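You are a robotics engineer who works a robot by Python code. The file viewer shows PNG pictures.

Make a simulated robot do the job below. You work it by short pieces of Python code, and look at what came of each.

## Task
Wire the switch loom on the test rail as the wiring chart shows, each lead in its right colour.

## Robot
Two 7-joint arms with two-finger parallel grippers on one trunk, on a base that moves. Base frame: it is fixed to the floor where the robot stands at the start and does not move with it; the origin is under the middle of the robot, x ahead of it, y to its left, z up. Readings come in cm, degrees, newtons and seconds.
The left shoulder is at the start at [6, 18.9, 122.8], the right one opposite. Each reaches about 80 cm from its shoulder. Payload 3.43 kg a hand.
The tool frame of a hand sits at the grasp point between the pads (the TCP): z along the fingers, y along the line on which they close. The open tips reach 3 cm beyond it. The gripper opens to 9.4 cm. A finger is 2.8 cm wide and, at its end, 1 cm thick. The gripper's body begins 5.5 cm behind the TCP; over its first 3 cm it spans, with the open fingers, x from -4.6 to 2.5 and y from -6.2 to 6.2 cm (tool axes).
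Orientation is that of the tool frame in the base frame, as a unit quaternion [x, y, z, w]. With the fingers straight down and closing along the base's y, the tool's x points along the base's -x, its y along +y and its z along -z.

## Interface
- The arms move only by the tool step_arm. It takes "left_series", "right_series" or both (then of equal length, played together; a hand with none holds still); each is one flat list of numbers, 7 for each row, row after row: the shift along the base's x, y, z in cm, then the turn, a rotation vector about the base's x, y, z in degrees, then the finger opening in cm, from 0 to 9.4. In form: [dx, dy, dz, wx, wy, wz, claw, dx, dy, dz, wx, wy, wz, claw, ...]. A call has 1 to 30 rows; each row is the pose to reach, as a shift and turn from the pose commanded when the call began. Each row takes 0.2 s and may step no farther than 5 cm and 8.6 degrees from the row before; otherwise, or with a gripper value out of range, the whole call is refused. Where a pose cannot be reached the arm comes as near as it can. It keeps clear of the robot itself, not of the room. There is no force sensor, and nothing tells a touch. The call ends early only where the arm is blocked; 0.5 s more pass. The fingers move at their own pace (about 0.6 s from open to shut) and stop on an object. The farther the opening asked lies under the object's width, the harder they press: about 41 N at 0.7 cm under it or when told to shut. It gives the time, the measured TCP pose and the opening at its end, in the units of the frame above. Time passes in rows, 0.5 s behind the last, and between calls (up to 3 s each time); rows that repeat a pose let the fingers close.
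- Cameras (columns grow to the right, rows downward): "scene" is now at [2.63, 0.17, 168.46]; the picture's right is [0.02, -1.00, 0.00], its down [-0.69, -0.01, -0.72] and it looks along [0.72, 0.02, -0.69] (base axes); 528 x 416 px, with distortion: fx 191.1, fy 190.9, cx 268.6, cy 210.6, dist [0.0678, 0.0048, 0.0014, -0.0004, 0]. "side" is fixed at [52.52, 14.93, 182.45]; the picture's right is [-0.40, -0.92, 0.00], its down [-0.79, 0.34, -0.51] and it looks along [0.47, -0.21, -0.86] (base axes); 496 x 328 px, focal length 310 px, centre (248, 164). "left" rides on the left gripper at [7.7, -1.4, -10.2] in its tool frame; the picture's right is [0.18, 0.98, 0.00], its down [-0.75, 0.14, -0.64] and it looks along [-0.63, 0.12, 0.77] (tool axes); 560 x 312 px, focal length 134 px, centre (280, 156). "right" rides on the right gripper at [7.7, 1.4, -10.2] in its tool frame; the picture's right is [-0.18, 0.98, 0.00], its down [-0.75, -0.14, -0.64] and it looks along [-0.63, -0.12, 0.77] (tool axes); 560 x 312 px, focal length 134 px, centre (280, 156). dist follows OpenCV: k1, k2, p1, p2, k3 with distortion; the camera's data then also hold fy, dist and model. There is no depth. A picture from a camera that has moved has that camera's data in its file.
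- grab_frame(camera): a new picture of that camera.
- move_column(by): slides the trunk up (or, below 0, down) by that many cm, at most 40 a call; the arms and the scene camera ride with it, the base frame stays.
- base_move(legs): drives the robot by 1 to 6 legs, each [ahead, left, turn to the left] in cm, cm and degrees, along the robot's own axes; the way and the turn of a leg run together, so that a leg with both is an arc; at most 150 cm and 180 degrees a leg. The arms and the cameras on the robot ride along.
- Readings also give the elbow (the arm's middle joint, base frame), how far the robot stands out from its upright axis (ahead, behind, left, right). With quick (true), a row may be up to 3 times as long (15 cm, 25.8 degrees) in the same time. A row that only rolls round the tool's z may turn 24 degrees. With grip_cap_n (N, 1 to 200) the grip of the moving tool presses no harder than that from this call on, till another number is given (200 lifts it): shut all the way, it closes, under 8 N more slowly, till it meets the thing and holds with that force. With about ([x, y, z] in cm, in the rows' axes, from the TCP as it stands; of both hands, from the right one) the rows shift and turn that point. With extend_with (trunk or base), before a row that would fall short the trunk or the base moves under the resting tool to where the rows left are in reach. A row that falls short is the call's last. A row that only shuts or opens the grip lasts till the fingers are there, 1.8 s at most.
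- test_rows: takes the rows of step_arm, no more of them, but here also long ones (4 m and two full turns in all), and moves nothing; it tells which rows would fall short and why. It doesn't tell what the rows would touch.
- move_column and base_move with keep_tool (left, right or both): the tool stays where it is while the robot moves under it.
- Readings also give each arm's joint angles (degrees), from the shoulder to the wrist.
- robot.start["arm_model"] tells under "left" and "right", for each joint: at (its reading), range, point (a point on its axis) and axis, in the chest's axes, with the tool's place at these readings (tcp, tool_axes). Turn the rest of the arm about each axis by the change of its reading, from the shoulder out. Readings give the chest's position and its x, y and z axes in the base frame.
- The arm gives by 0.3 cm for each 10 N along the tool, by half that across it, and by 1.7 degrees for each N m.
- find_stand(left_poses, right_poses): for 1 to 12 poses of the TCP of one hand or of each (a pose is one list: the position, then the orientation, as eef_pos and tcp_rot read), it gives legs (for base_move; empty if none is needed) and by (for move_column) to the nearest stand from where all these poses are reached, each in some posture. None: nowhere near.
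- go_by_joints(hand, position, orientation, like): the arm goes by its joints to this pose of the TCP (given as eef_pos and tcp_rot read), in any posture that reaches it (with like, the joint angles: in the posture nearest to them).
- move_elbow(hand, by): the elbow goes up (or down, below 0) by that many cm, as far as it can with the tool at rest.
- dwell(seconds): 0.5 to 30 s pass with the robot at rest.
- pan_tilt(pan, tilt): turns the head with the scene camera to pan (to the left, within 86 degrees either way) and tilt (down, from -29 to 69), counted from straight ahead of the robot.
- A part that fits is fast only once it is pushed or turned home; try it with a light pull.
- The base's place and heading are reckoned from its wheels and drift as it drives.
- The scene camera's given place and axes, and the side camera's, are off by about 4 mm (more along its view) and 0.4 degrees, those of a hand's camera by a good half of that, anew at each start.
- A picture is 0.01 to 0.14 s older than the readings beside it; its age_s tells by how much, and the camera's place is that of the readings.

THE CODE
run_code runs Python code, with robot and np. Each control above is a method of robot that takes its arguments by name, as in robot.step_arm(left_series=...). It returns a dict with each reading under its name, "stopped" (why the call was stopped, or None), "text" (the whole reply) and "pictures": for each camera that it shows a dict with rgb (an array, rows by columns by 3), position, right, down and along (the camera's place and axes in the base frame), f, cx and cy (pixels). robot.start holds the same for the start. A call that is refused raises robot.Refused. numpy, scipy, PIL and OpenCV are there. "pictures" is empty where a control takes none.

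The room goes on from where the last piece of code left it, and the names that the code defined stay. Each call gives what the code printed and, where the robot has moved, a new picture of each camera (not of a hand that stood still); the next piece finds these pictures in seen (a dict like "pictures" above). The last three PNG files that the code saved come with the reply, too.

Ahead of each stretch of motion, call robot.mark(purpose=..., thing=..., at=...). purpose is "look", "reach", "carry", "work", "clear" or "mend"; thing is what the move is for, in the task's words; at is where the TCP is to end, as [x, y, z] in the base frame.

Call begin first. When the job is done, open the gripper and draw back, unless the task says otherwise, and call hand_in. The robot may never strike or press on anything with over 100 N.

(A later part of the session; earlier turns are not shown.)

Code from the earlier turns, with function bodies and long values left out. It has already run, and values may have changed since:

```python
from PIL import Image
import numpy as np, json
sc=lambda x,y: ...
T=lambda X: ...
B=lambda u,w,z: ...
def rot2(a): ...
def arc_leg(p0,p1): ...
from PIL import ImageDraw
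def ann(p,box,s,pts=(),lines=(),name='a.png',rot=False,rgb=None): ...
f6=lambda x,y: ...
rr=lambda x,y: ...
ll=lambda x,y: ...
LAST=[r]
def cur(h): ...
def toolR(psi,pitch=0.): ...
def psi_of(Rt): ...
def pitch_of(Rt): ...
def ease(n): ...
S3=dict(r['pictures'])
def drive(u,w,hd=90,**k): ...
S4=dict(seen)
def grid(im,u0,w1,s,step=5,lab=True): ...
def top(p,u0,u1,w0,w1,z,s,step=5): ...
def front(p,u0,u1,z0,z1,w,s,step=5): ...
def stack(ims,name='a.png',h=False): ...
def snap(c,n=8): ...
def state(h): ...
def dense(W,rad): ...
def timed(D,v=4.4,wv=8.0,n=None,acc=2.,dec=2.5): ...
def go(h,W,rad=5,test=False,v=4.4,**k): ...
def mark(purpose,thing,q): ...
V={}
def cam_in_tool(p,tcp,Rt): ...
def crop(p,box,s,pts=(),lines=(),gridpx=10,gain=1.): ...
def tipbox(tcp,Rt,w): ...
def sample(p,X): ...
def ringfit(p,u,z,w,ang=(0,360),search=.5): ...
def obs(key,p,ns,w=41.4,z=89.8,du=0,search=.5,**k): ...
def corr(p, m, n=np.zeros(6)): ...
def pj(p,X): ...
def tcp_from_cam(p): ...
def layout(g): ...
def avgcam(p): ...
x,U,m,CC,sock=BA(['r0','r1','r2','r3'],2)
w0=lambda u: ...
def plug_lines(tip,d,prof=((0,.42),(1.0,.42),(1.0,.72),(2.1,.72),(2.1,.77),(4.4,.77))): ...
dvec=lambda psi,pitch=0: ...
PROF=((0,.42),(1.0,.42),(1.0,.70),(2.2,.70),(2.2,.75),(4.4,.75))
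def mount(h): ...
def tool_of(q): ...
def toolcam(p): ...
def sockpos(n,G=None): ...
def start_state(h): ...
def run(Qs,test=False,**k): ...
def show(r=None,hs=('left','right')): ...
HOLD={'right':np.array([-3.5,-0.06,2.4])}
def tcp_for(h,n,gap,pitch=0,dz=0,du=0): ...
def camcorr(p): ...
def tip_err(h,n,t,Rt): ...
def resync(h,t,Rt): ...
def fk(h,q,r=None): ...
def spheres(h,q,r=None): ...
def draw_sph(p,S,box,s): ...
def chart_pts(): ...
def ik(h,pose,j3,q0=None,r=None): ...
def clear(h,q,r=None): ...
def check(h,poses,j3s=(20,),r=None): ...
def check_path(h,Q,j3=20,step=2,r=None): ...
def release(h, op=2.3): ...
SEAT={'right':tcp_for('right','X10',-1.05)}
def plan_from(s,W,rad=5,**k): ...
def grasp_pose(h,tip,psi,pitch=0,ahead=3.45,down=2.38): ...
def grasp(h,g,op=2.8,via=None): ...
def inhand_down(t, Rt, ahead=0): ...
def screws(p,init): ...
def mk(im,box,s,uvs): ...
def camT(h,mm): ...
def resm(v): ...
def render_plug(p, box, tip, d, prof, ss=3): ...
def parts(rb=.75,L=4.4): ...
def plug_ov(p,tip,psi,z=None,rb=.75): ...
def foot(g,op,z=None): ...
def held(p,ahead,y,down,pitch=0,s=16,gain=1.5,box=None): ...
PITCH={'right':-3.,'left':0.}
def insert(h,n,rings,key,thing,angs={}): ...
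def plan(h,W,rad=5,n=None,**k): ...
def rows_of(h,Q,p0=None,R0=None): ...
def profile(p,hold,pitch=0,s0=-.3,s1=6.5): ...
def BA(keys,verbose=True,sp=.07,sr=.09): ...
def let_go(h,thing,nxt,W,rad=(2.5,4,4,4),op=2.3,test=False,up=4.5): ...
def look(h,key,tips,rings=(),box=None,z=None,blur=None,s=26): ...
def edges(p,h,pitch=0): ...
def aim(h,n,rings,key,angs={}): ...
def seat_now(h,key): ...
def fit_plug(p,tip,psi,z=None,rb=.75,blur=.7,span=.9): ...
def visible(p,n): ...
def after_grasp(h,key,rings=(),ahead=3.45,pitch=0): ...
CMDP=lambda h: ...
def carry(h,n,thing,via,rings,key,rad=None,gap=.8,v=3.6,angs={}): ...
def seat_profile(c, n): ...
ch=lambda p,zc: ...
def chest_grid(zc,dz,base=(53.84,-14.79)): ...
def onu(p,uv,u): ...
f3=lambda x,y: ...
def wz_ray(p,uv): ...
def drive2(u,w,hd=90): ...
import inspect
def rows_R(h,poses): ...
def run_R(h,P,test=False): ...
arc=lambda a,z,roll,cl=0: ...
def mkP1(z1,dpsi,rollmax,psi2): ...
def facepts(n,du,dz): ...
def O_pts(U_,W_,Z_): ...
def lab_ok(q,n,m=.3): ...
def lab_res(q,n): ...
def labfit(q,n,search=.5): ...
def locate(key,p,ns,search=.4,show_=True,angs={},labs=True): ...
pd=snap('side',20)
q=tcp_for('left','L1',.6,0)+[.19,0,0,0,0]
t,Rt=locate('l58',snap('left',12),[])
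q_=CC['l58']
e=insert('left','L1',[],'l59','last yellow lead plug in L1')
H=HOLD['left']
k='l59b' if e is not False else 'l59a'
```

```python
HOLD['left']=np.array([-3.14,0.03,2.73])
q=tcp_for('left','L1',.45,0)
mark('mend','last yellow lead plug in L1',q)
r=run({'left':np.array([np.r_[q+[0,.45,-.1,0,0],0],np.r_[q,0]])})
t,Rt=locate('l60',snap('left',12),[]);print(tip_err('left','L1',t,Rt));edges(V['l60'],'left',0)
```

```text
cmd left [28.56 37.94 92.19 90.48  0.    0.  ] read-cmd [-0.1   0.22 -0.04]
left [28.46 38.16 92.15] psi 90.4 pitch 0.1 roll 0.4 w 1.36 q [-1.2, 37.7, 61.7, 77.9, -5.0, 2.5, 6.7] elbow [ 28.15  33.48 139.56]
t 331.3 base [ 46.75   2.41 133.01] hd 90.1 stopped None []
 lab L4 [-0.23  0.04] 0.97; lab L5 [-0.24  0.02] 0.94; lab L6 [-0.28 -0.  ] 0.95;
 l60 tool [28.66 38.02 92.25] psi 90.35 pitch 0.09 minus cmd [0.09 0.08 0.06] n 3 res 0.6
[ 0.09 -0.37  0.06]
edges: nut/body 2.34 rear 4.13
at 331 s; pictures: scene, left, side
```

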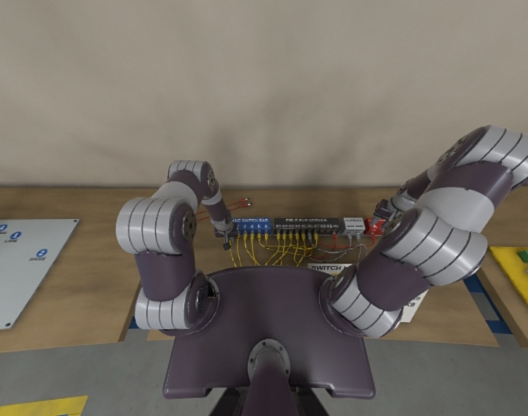

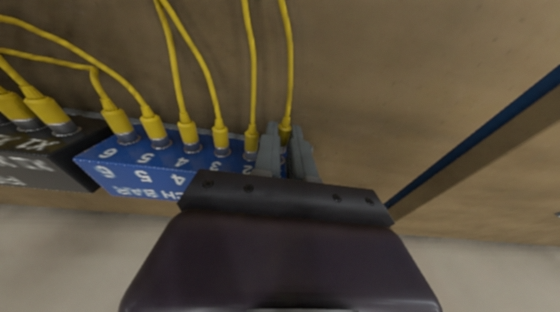

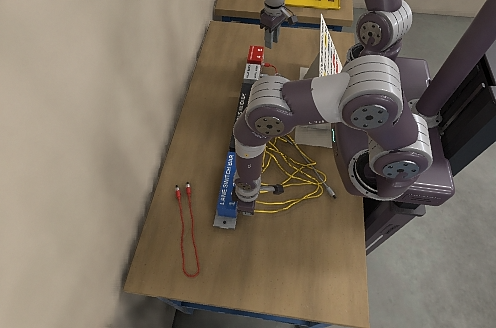

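```python
print(PROF)
V['l60']=snap('left',30)
ims=[crop(V[k],(268,108,304,164),9,gridpx=0,gain=1.6) for k in ['l8','l12','l16','l20','l52','l60']]
stack(ims[:],'a.png',h=True)
```

```text
((0, 0.42), (1.0, 0.42), (1.0, 0.7), (2.2, 0.7), (2.2, 0.75), (4.4, 0.75))
at 331 s; pictures: a.png
```

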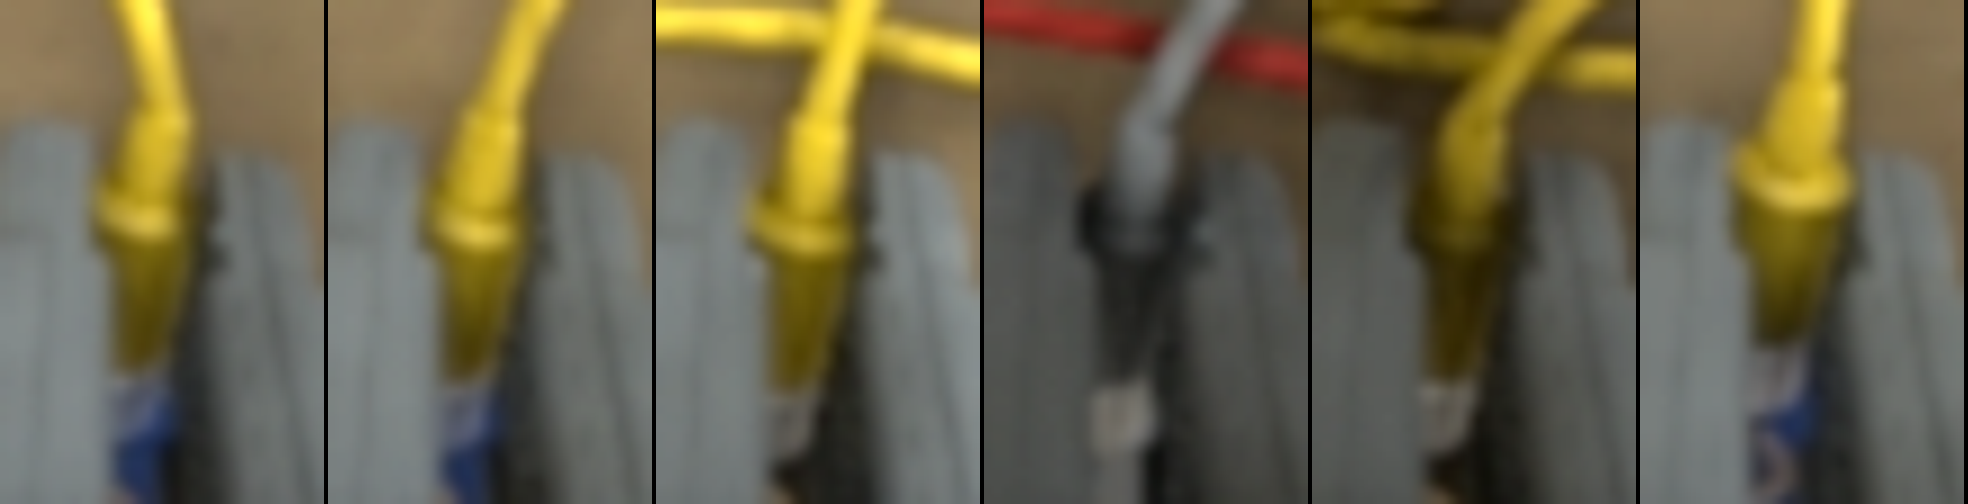

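```python
def insert(h,n,rings,key,thing,angs={},first=(.45,.15,-.15,-.5,-.8)):
    pt=PITCH[h];mark('work',thing,tcp_for(h,n,-1.05,pt))
    row=lambda g:np.r_[tcp_for(h,n,g,pt),0]
    run({h:np.array([row(g) for g in first])})
    t,Rt=locate(key+'a',snap(h,6),rings,show_=False,angs=angs);e=tip_err(h,n,t,Rt);print('tip-socket',e)
    if e[1]<0.28: print('NOT ENTERED');return False
    run({h:np.array([row(g) for g in (-1.2,-1.5,-1.7,-1.7,-1.2,-.8)])})
    t,Rt=locate(key+'b',snap(h,6),rings,show_=False,angs=angs);e=tip_err(h,n,t,Rt);print('tip-socket after pull',e)
    SEAT[h]=tcp_for(h,n,-e[1],pt)
    return e
HOLD['left']=np.array([-3.16,0.03,2.76])
e=insert('left','L1',[],'l61','last yellow lead plug in L1',first=(.15,-.15,-.45,-.7))
H=HOLD['left'];k='l61b' if e is not False else 'l61a'
stack([held(V[k],-H[0],H[1],H[2],0,s=8,box=(190,90,370,195))])
```

```text
cmd left [28.55 39.07 92.22 90.48  0.    0.  ] read-cmd [-0.06  0.03  0.12]
left [28.49 39.11 92.34] psi 90.5 pitch -0.5 roll 0.4 w 1.36 q [-1.3, 39.2, 59.7, 76.9, -3.8, 4.6, 5.6] elbow [ 28.33  33.7  139.6 ]
t 332.4 base [ 46.75   2.38 133.06] hd 90.2 stopped None []

 l61a tool [28.65 38.88 92.26] psi 90.63 pitch -0.44 minus cmd [ 0.1  -0.19  0.03] n 4 res 1.0
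tip-socket [0.07 0.48 0.01]
cmd left [28.55 39.17 92.22 90.48  0.    0.  ] read-cmd [-0.02  0.29 -0.02]
left [28.53 39.46 92.2 ] psi 90.7 pitch 0.2 roll 0.3 w 1.36 q [-1.2, 39.3, 59.6, 76.7, -3.9, 4.2, 5.7] elbow [ 28.29  33.86 139.53]
t 333.8 base [ 46.75   2.41 132.92] hd 90.1 stopped None []

 l61b tool [28.64 39.29 92.2 ] psi 90.58 pitch 0.20 minus cmd [ 0.09  0.12 -0.03] n 4 res 0.9
tip-socket after pull [ 0.07  0.93 -0.01]
at 334 s; pictures: scene, left, side, a.png
```

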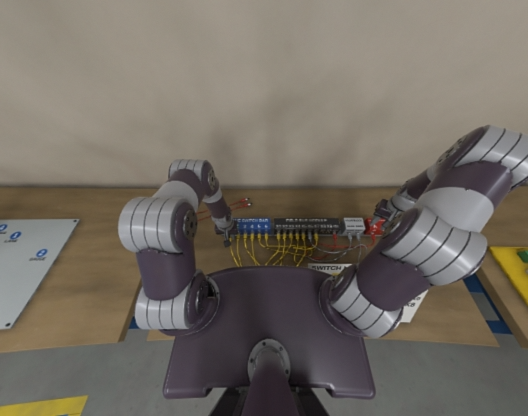

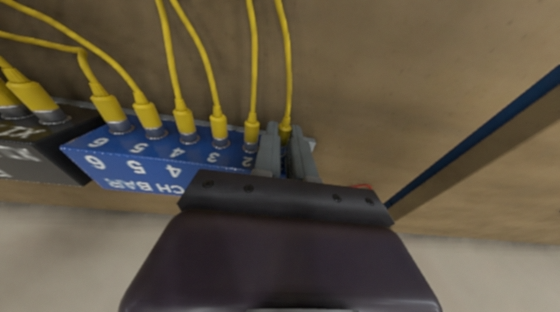

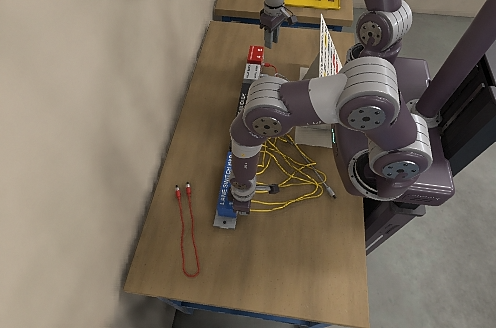

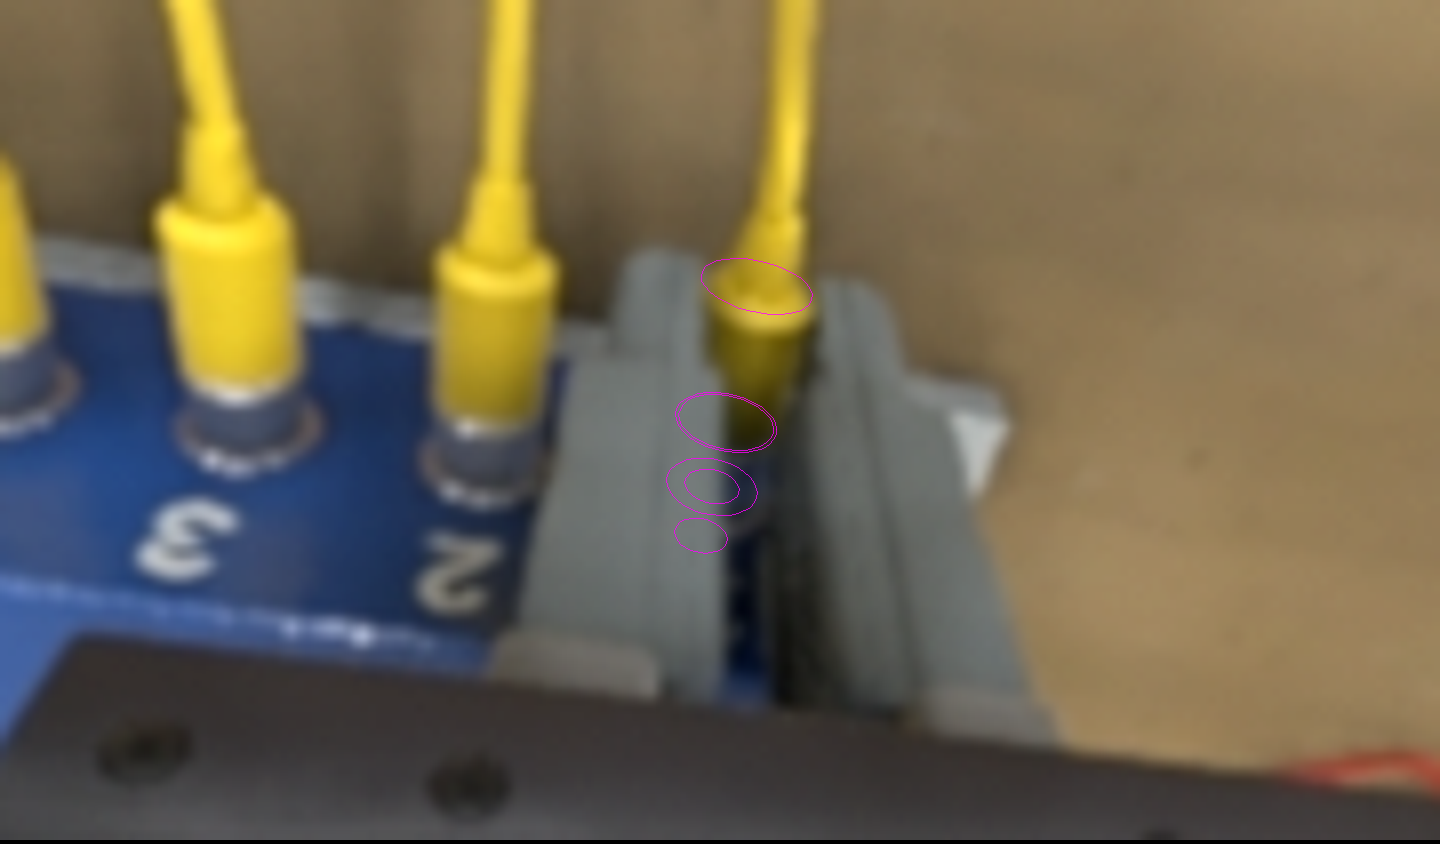

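```python
seat_now('left','l61b');Q0=release('left',2.5)
mark('clear','last yellow lead plug in L1',Q0[-1]+[0,0,5.5,0,0,0]);run({'left':Q0})
t,Rt=locate('l62',snap('left',20),[])
for n in ['L1','L2','L3','L4','L5','L6']: print(n,seat_profile(CC['l62'],n))
stack([top(CC['l62'],25,49,35,44,90.2,55,1),crop(V['l62'],(190,90,370,195),7,gridpx=0,gain=1.5)])
```

```text
cmd left [28.64 39.29 92.2  90.48  0.    2.5 ] read-cmd [-0.05  0.13 -0.03]
left [28.59 39.42 92.17] psi 90.0 pitch 0.2 roll 0.3 w 2.45 q [-1.4, 39.2, 59.7, 76.6, -4.1, 4.2, 5.5] elbow [ 28.78  33.63 139.72]
t 334.7 base [ 46.75   2.39 132.93] hd 90.1 stopped None []
 lab L3 [-0.3   0.14] 0.97; lab L4 [-0.35  0.16] 0.96; lab L5 [-0.4   0.12] 0.94; lab L6 [-0.47  0.11] 0.95;
 l62 tool [28.74 39.24 92.2 ] psi 90.05 pitch 0.19 minus cmd [ 0.1  -0.05  0.  ] n 4 res 0.8
L1 1.34
L2 1.22
L3 1.18
L4 1.22
L5 1.18
L6 1.26
at 335 s; pictures: scene, left, side, a.png
```

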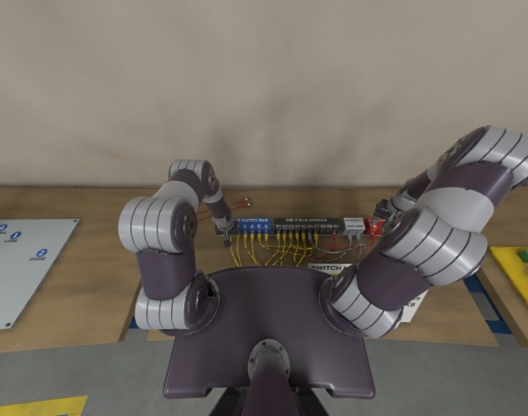

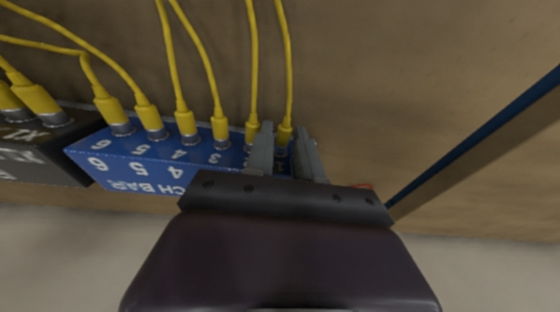

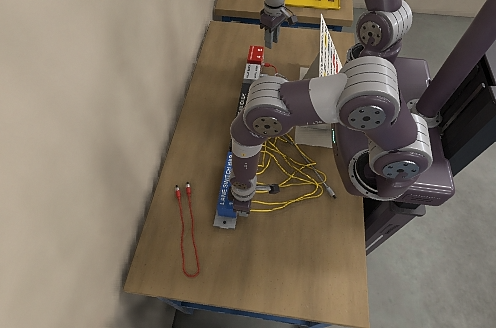

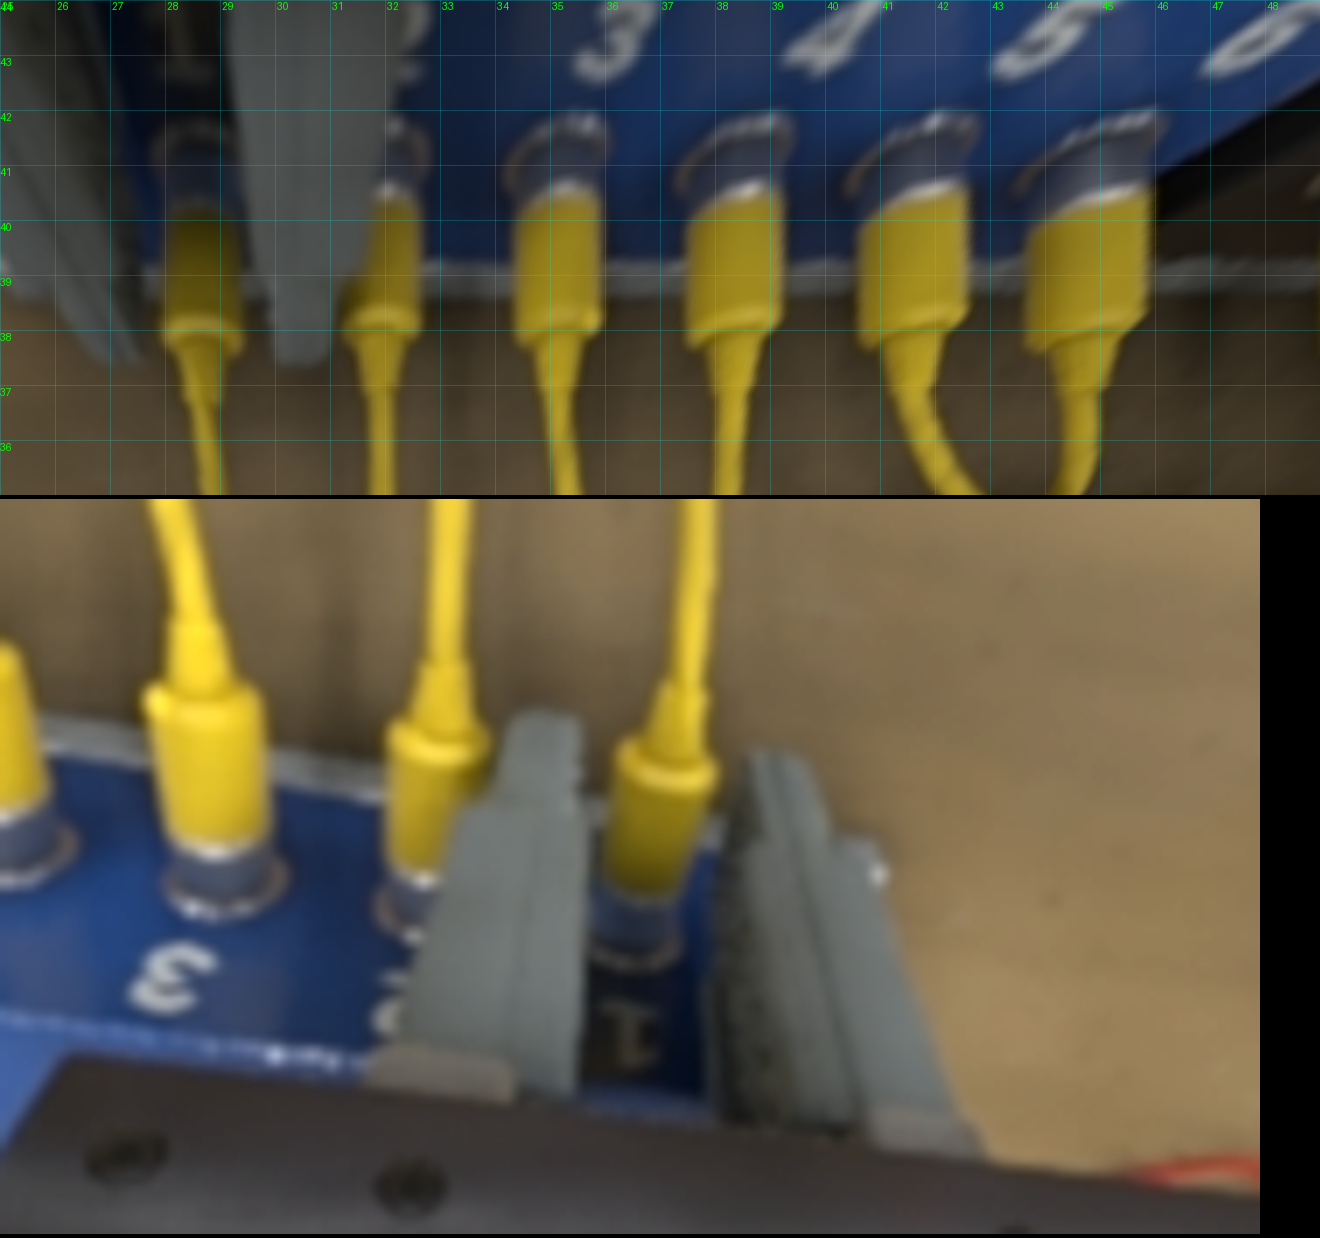

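```python
def seat_strip(c,n,s=70):
    # picture of the plug unrolled on its own cylinder (body radius), along the axis
    X0=sockpos(n);d=dvec(90.48);v=c['position']-X0;v-=d*(v@d);v/=np.linalg.norm(v);sd_=np.cross(d,v)
    ss=np.arange(-.6,5.4,1/s);ys=np.arange(-1.1,1.1,1/s)
    hh=np.sqrt(np.clip(.75**2-ys**2,0,None))
    X=X0-ss[:,None,None]*d+ys[None,:,None]*sd_+hh[None,:,None]*v
    I=np.clip(sample(c,X)*1.5,0,255).astype(np.uint8);im=Image.fromarray(I);D_=ImageDraw.Draw(im)
    for a in (0,1.2,3.4,4.4): D_.line([(0,(a+.6)*s),(14,(a+.6)*s)],fill=(0,255,255));D_.line([(im.width-14,(a+.6)*s),(im.width,(a+.6)*s)],fill=(0,255,255))
    D_.text((2,2),n,fill=(0,255,0));return im
V['l62']=snap('left',60);t,Rt=locate('l62',V['l62'],[],show_=False)
stack([seat_strip(CC['l62'],n,100) for n in ['L1','L2','L3','L4','L5','L6']],'a.png',h=True)
stack([seat_strip(CC['l56'],n,80) for n in ['L2','L3','X1']]+[seat_strip(CC['l53b'],n,80) for n in ['X1','X2','X4','X5','X6']],'b.png',h=True)
```

```text
l62 tool [28.74 39.24 92.2 ] psi 90.05 pitch 0.19 minus cmd [ 0.1  -0.05  0.  ] n 4 res 0.8
at 335 s; pictures: a.png, b.png
```

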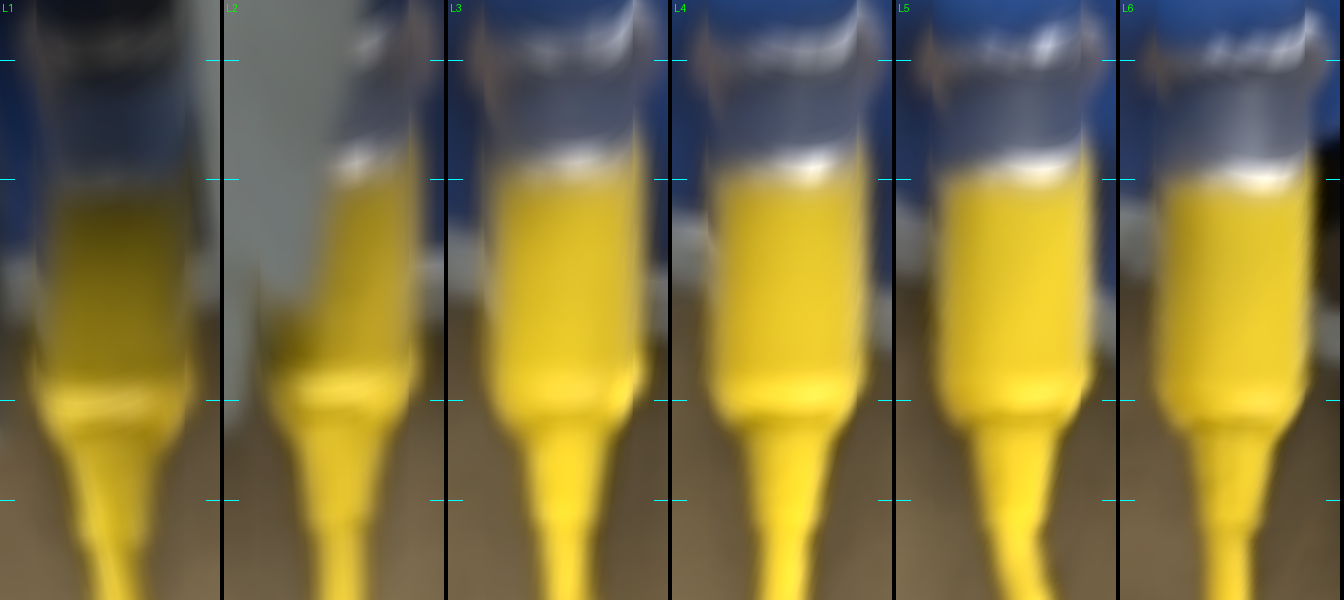

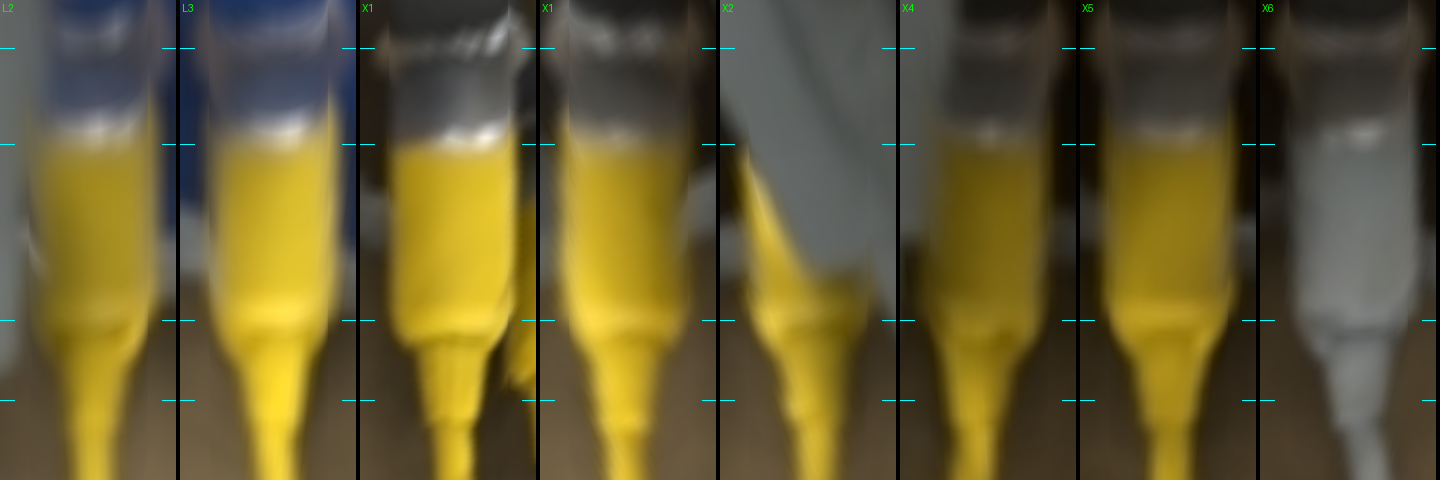

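```python
resync('left',t,Rt);HOLD['left']=np.array([-3.5,0.03,2.44])
row=lambda g,c=0:np.r_[tcp_for('left','L1',g,0),c]
mark('mend','last yellow lead plug in L1',row(-1.05))
r=run({'left':np.array([row(-.9,2.3),row(-.9,2.3),row(-.9,0)])})
t,Rt=locate('l63',snap('left',10),[],show_=False);print(tip_err('left','L1',t,Rt));edges(V['l63'],'left',0)
r=run({'left':np.array([row(g) for g in (-1.3,-1.6,-1.85,-1.85,-1.3,-.8)])})
t,Rt=locate('l64',snap('left',30),[],show_=False);print(tip_err('left','L1',t,Rt));edges(V['l64'],'left',0)
stack([seat_strip(CC[k],n,100) for k,n in [('l62','L1'),('l63','L1'),('l64','L1'),('l64','L2'),('l64','L3'),('l64','L4')]],'a.png',h=True)
```

```text
cmd left [28.55 38.93 91.9  90.48  0.    0.  ] read-cmd [-0.06  0.19 -0.01]
left [28.5  39.12 91.89] psi 90.0 pitch 0.2 roll 0.3 w 1.38 q [-1.1, 39.5, 60.3, 76.3, -5.2, 3.8, 6.3] elbow [ 28.33  33.75 139.58]
t 335.9 base [ 46.75   2.39 133.16] hd 90.1 stopped None []

 l63 tool [28.61 38.98 91.91] psi 90.02 pitch 0.22 minus cmd [0.05 0.05 0.  ] n 4 res 1.3
[0.06 0.96 0.02]
edges: nut/body 2.44 rear 4.17
cmd left [28.56 38.83 91.9  90.48  0.    0.  ] read-cmd [ 0.01  0.52 -0.05]
left [28.56 39.35 91.85] psi 90.0 pitch 0.4 roll 0.3 w 1.37 q [-1.1, 39.3, 60.5, 76.1, -5.6, 3.6, 6.7] elbow [ 28.49  33.55 139.26]
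t 337.4 base [ 46.75   2.41 133.1 ] hd 90.1 stopped None []

 l64 tool [28.61 39.21 91.88] psi 89.94 pitch 0.38 minus cmd [ 0.06  0.38 -0.03] n 4 res 0.6
[ 0.07  1.19 -0.  ]
edges: nut/body 2.54 rear 4.18
at 337 s; pictures: scene, left, side, a.png
```

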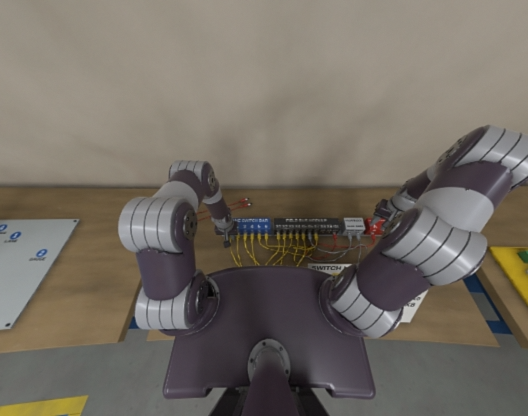

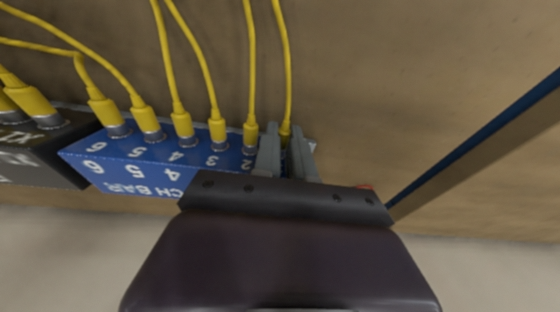

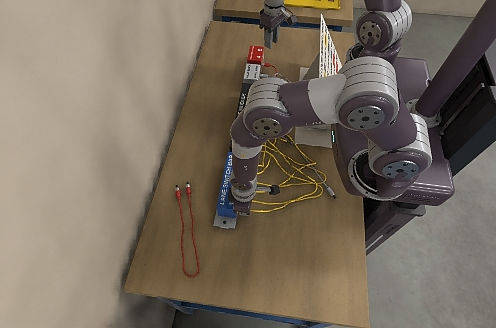

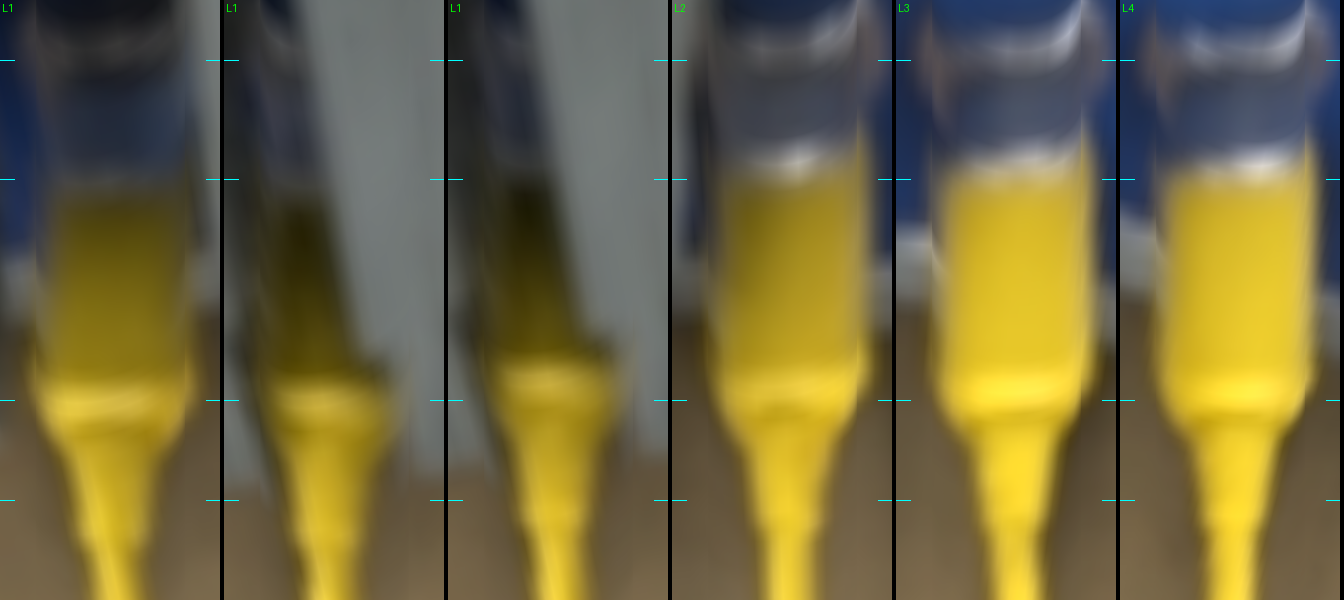

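```python
S1=[('l53b','X3'),('l53b','X4'),('r45b','X2'),('l53b','X1'),('l53b','X5'),('r36b','X6'),('r36b','X7'),('r27b','X10')]
S2=[('r27b','GAUGE'),('r27b','MARK'),('r27b','A'),('r31b','MARK'),('r31b','GAUGE'),('l21b','GAUGE'),('l21b','X10'),('l53b','X10')]
stack([seat_strip(CC[k],n,80) for k,n in S1],'a.png',h=True)
stack([seat_strip(CC[k],n,80) for k,n in S2],'b.png',h=True)
```

```text
at 337 s; pictures: a.png, b.png
```

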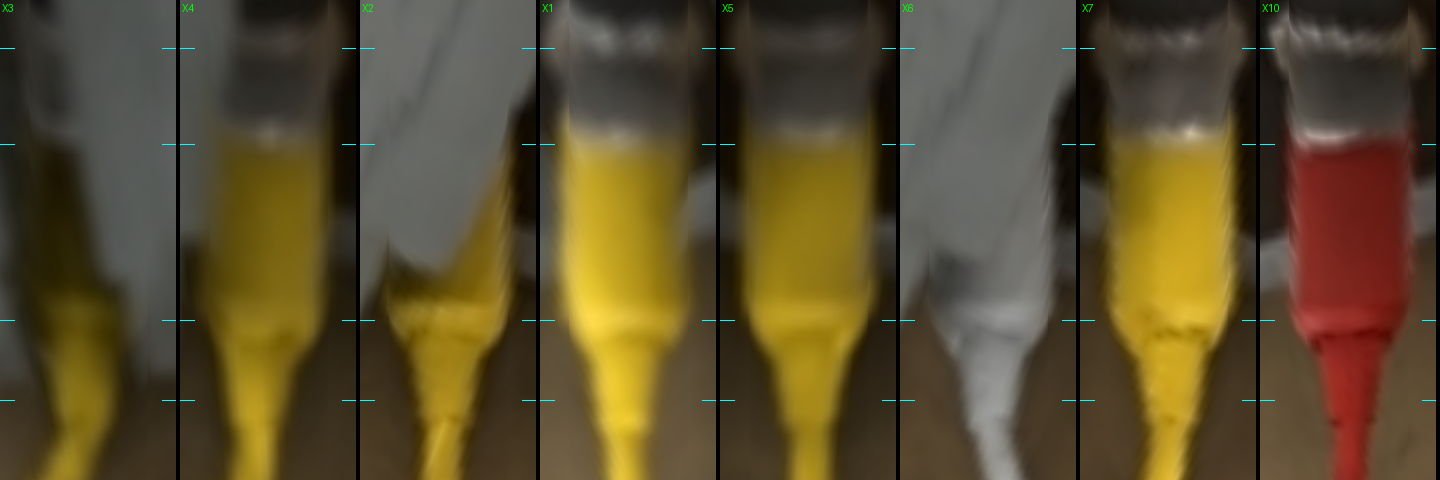

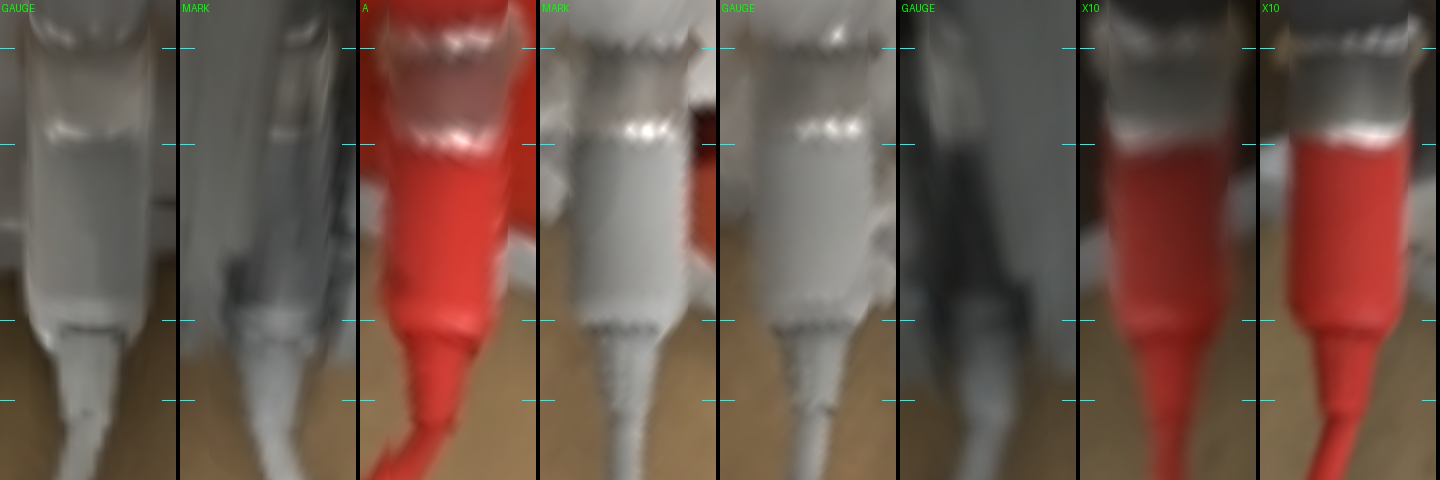

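```python
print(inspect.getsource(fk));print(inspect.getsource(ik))
def fake(u,w):
    r=dict(LAST[0]);c=T(np.array(r['chest position']));r['chest position']=list(B(u+ (c[0]-46.75),w+(c[1]-2.39),c[2]));return r
for u in (80,85,90):
    print('stand',u);check('left',[(101.1,37.6,91.9,90.5,0),(72.5,37.5,91.9,90.5,0),(41.2,12.2,88.2,218,0),(41.2,12.2,100,218,0),(48,24,104,150,0),(58,35,104,110,0)],(20,),r=fake(u,1.5))
for S_ in (S3,S4):
    print(type(S_),list(S_)[:8] if isinstance(S_,dict) else '')
```

```text
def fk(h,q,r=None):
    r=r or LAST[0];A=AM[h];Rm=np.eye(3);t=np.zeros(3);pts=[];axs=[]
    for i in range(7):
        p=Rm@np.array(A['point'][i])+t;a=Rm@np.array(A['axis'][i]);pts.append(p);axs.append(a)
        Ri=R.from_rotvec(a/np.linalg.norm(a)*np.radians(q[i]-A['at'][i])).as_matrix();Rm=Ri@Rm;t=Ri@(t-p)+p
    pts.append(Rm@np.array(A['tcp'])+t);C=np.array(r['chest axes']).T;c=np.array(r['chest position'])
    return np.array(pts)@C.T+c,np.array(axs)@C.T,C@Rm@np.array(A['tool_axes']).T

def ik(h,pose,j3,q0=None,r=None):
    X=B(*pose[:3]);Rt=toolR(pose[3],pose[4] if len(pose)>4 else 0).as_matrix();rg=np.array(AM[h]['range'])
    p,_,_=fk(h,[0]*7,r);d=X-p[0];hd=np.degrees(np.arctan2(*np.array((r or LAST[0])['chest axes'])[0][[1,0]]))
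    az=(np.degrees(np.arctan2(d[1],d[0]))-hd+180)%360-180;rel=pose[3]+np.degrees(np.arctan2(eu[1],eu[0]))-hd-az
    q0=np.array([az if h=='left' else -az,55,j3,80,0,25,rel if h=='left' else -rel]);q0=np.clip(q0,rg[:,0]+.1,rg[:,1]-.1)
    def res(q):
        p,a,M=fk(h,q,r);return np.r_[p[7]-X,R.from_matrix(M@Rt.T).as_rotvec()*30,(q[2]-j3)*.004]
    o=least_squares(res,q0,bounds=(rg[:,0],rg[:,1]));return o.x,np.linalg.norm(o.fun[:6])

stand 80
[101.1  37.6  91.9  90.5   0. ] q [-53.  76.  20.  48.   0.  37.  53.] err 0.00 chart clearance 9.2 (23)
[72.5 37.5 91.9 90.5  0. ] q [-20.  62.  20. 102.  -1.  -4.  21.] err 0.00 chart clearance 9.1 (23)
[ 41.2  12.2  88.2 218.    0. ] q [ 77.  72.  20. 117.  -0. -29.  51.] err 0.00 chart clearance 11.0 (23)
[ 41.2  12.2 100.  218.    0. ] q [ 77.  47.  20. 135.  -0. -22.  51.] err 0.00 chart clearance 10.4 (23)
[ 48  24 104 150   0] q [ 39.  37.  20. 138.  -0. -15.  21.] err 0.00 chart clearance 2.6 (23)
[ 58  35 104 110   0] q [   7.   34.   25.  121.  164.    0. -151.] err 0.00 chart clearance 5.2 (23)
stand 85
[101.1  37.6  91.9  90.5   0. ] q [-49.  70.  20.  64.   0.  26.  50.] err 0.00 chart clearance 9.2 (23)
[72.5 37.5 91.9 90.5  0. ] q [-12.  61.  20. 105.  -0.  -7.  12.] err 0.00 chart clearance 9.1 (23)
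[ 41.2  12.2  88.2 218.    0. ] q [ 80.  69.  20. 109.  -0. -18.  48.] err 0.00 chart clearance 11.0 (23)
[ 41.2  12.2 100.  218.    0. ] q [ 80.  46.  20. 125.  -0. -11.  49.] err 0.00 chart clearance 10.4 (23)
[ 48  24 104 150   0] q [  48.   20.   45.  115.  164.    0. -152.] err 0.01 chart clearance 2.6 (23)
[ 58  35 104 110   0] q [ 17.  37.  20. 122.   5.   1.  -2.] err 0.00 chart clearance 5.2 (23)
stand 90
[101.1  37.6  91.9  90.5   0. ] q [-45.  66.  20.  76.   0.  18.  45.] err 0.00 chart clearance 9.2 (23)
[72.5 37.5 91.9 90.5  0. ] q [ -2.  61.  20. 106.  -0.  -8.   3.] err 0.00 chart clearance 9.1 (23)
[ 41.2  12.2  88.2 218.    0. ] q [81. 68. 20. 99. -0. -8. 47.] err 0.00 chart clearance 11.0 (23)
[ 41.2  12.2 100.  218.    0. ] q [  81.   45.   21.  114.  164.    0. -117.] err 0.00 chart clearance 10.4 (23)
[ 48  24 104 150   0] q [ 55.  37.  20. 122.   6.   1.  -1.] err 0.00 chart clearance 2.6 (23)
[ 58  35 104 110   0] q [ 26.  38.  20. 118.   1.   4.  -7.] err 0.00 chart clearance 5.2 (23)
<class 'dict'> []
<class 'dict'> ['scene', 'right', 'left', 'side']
at 337 s; pictures: none, as the robot has not moved
```

```python
ims=[]
for S_ in (S2,S3,S4):
    if isinstance(S_,dict) and 'scene' in S_: ims.append(Image.fromarray(S_['scene']['rgb']).resize((700,552)))
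if not ims: print('none')
else: stack(ims,'b.png',h=True)
seat_now('left','l64');SEAT['left'][0]-=.05
r=let_go('left','last yellow lead plug in L1','red lead plug',[(29.5,45,100.5,75,0,2.6),(32,56.5,100,25,0,2.8),(32.9,59.6,95.5,15,0,2.8)],rad=(2.5,4,3),op=2.3,up=5.5)
if not r['stopped']:
    o=look('left','l65',[((37.2,60.7),15),((35.6,64.3),22)])
```

```text
clear/err [(29.6, 23, 0.0), (31.9, 23, 0.0), (34.8, 17, 0.0), (35.4, 12, 0.0), (33.0, 12, 0.0), (33.0, 12, 0.0)]
13 rows
cmd left [28.56 39.21 91.88 90.48  0.    2.3 ] read-cmd [-0.16  0.17 -0.18]
left [28.4  39.38 91.7 ] psi 90.0 pitch 0.4 roll 0.4 w 2.26 q [-1.1, 39.7, 60.3, 75.7, -5.7, 4.0, 6.8] elbow [ 28.3   33.69 139.15]
t 338.1 base [ 46.75   2.39 132.92] hd 90.2 stopped None []
cmd left [32.9 59.6 95.5 15.   0.   2.8] read-cmd [ 0.03  0.18 -0.27]
left [32.93 59.78 95.23] psi 14.7 pitch 0.1 roll 0.2 w 2.74 q [-5.5, 70.1, 25.5, 41.9, -0.1, 42.2, -69.6] elbow [ 30.88  38.52 133.69]
t 341.1 base [ 46.75   2.39 132.93] hd 90.1 stopped None []
tool [32.94 59.83 95.21] minus cmd [ 0.04  0.23 -0.29]
plug tip [37.12 60.92] psi 17.9 cost 0.172
plug tip [35.29 64.42] psi 23.8 cost 0.194
at 341 s; pictures: scene, left, side, b.png, a.png
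```

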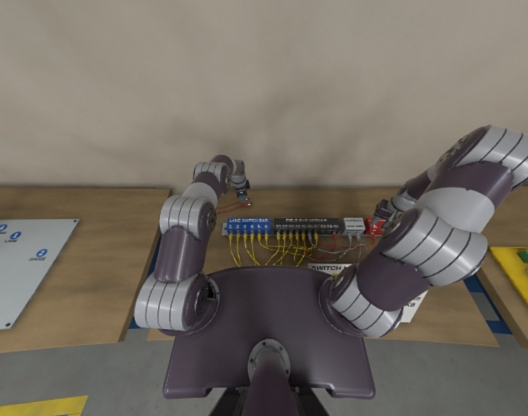

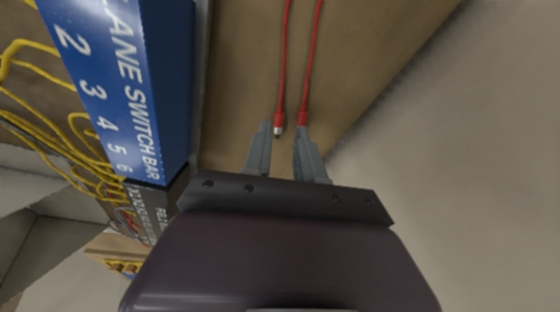

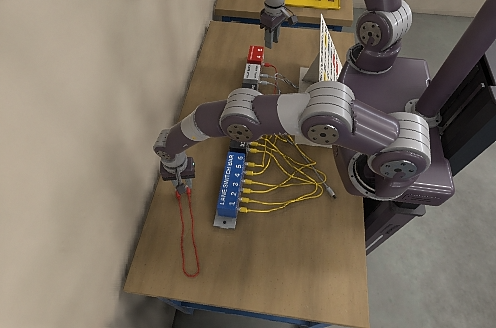

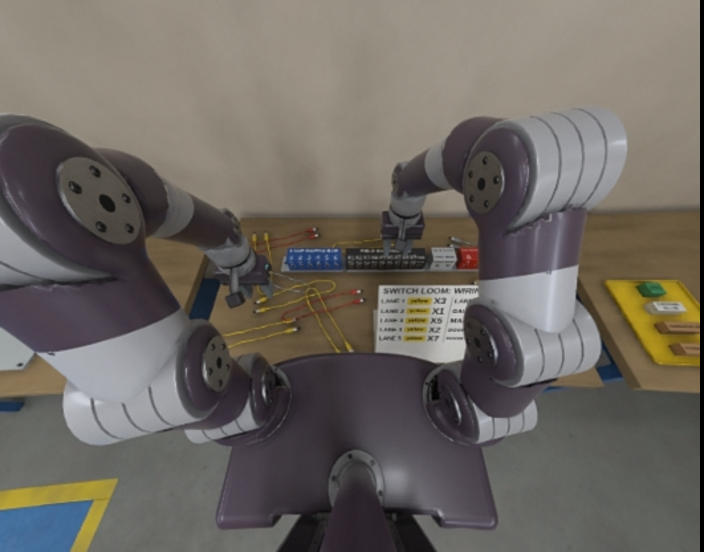

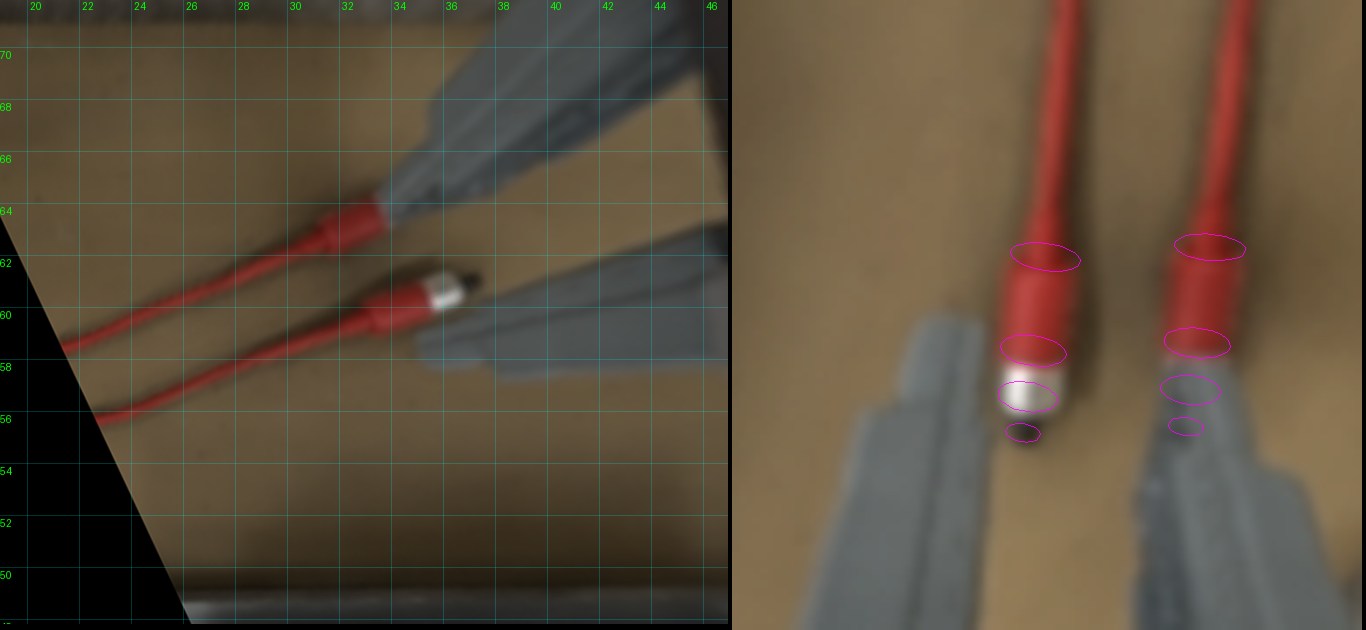

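```python
g=grasp_pose('left',*o[0],0,3.42,2.36);print(g)
mark('reach','red lead plug',g);r=grasp('left',g,2.7)
t,Rt=after_grasp('left','l66')
H=HOLD['left'];stack([held(V['l66'],-H[0],H[1],H[2],0,s=8,box=(190,90,370,195))])
Q=plan('left',[(33.5,58.5,100,20,0,0),(40,55,112,35,0,0)],5,v=4.0);tt=run({'left':Q},test=True)
```

```text
[33.87 59.84 88.17 17.86  0.  ]
7 rows
cmd left [33.87 59.84 88.17 17.86  0.    0.  ] read-cmd [0.01 0.   0.04]
left [33.88 59.85 88.21] psi 17.7 pitch 0.1 roll 0.2 w 1.34 q [-6.5, 87.9, 17.8, 30.7, 0.1, 43.3, -65.9] elbow [ 31.47  38.54 126.  ]
t 342.9 base [ 46.75   2.39 133.07] hd 90.1 stopped None []
tool [33.86 59.85 88.19] minus cmd [-0.01  0.01  0.01]
down 2.3746797925179424
edges: nut/body 2.26 rear 4.08
TEST every row is in reach
at 343 s; pictures: scene, left, side, a.png
```

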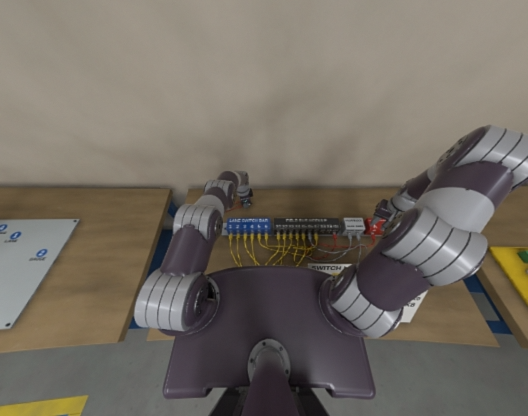

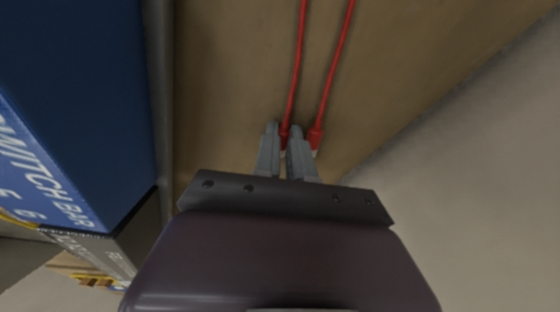

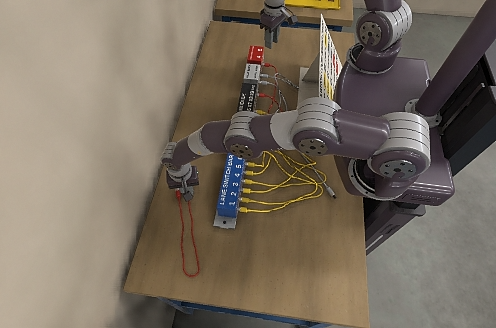

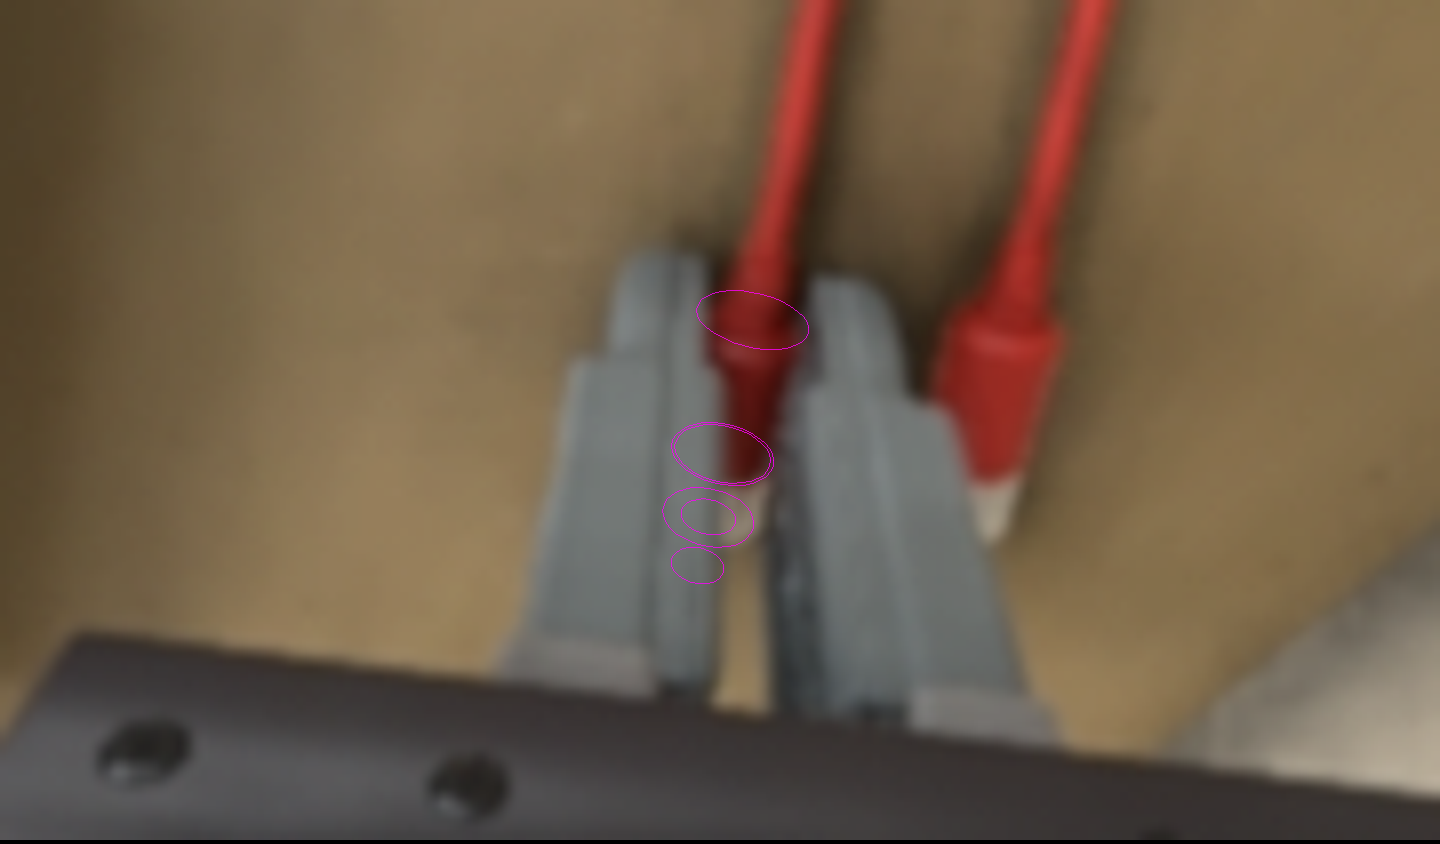

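```python
HOLD['left']=np.array([-3.52,0.03,2.46])
mark('carry','red lead plug to DOOR B',tcp_for('left','B',.8,0));r=run({'left':Q})
if not r['stopped']:
    r=drive2(84,1.5)
    ps=snap('scene',6);pd=snap('side',6)
    stack([top(ps,10,130,0,72,85.7,11),top(pd,10,130,0,72,85.7,11)],'a.png')
```

```text
cmd left [ 40.  55. 112.  35.   0.   0.] read-cmd [-0.16  0.05  0.36]
left [ 39.84  55.05 112.36] psi 34.8 pitch -0.1 roll 0.2 w 1.34 q [-14.4, 36.3, 31.3, 64.9, -0.2, 47.1, -40.8] elbow [ 34.28  33.14 148.45]
t 345.2 base [ 46.75   2.39 133.07] hd 90.1 stopped None []
left [ 77.45  53.94 112.38] psi 34.9 pitch -0.1 roll 0.2 w 1.34 q [-14.3, 36.3, 31.4, 64.9, -0.2, 47.0, -40.9] elbow [ 72.01  31.93 148.41]
right [127.86  37.3  107.99] psi 62.0 pitch 0.0 roll 0.0 w 2.94 q [39.4, 30.7, 29.2, 94.9, 0.1, 25.1, -11.3] elbow [118.25  25.92 151.96]
t 348.7 base [ 84.58   1.24 133.  ] hd 90.3 stopped None []
right read-cmd [ 0.15  0.3  -0.01] -0.2474025913149731
left read-cmd [-0.2   0.11  0.38] -0.30453418822644096
at 349 s; pictures: scene, right, left, side, a.png
```

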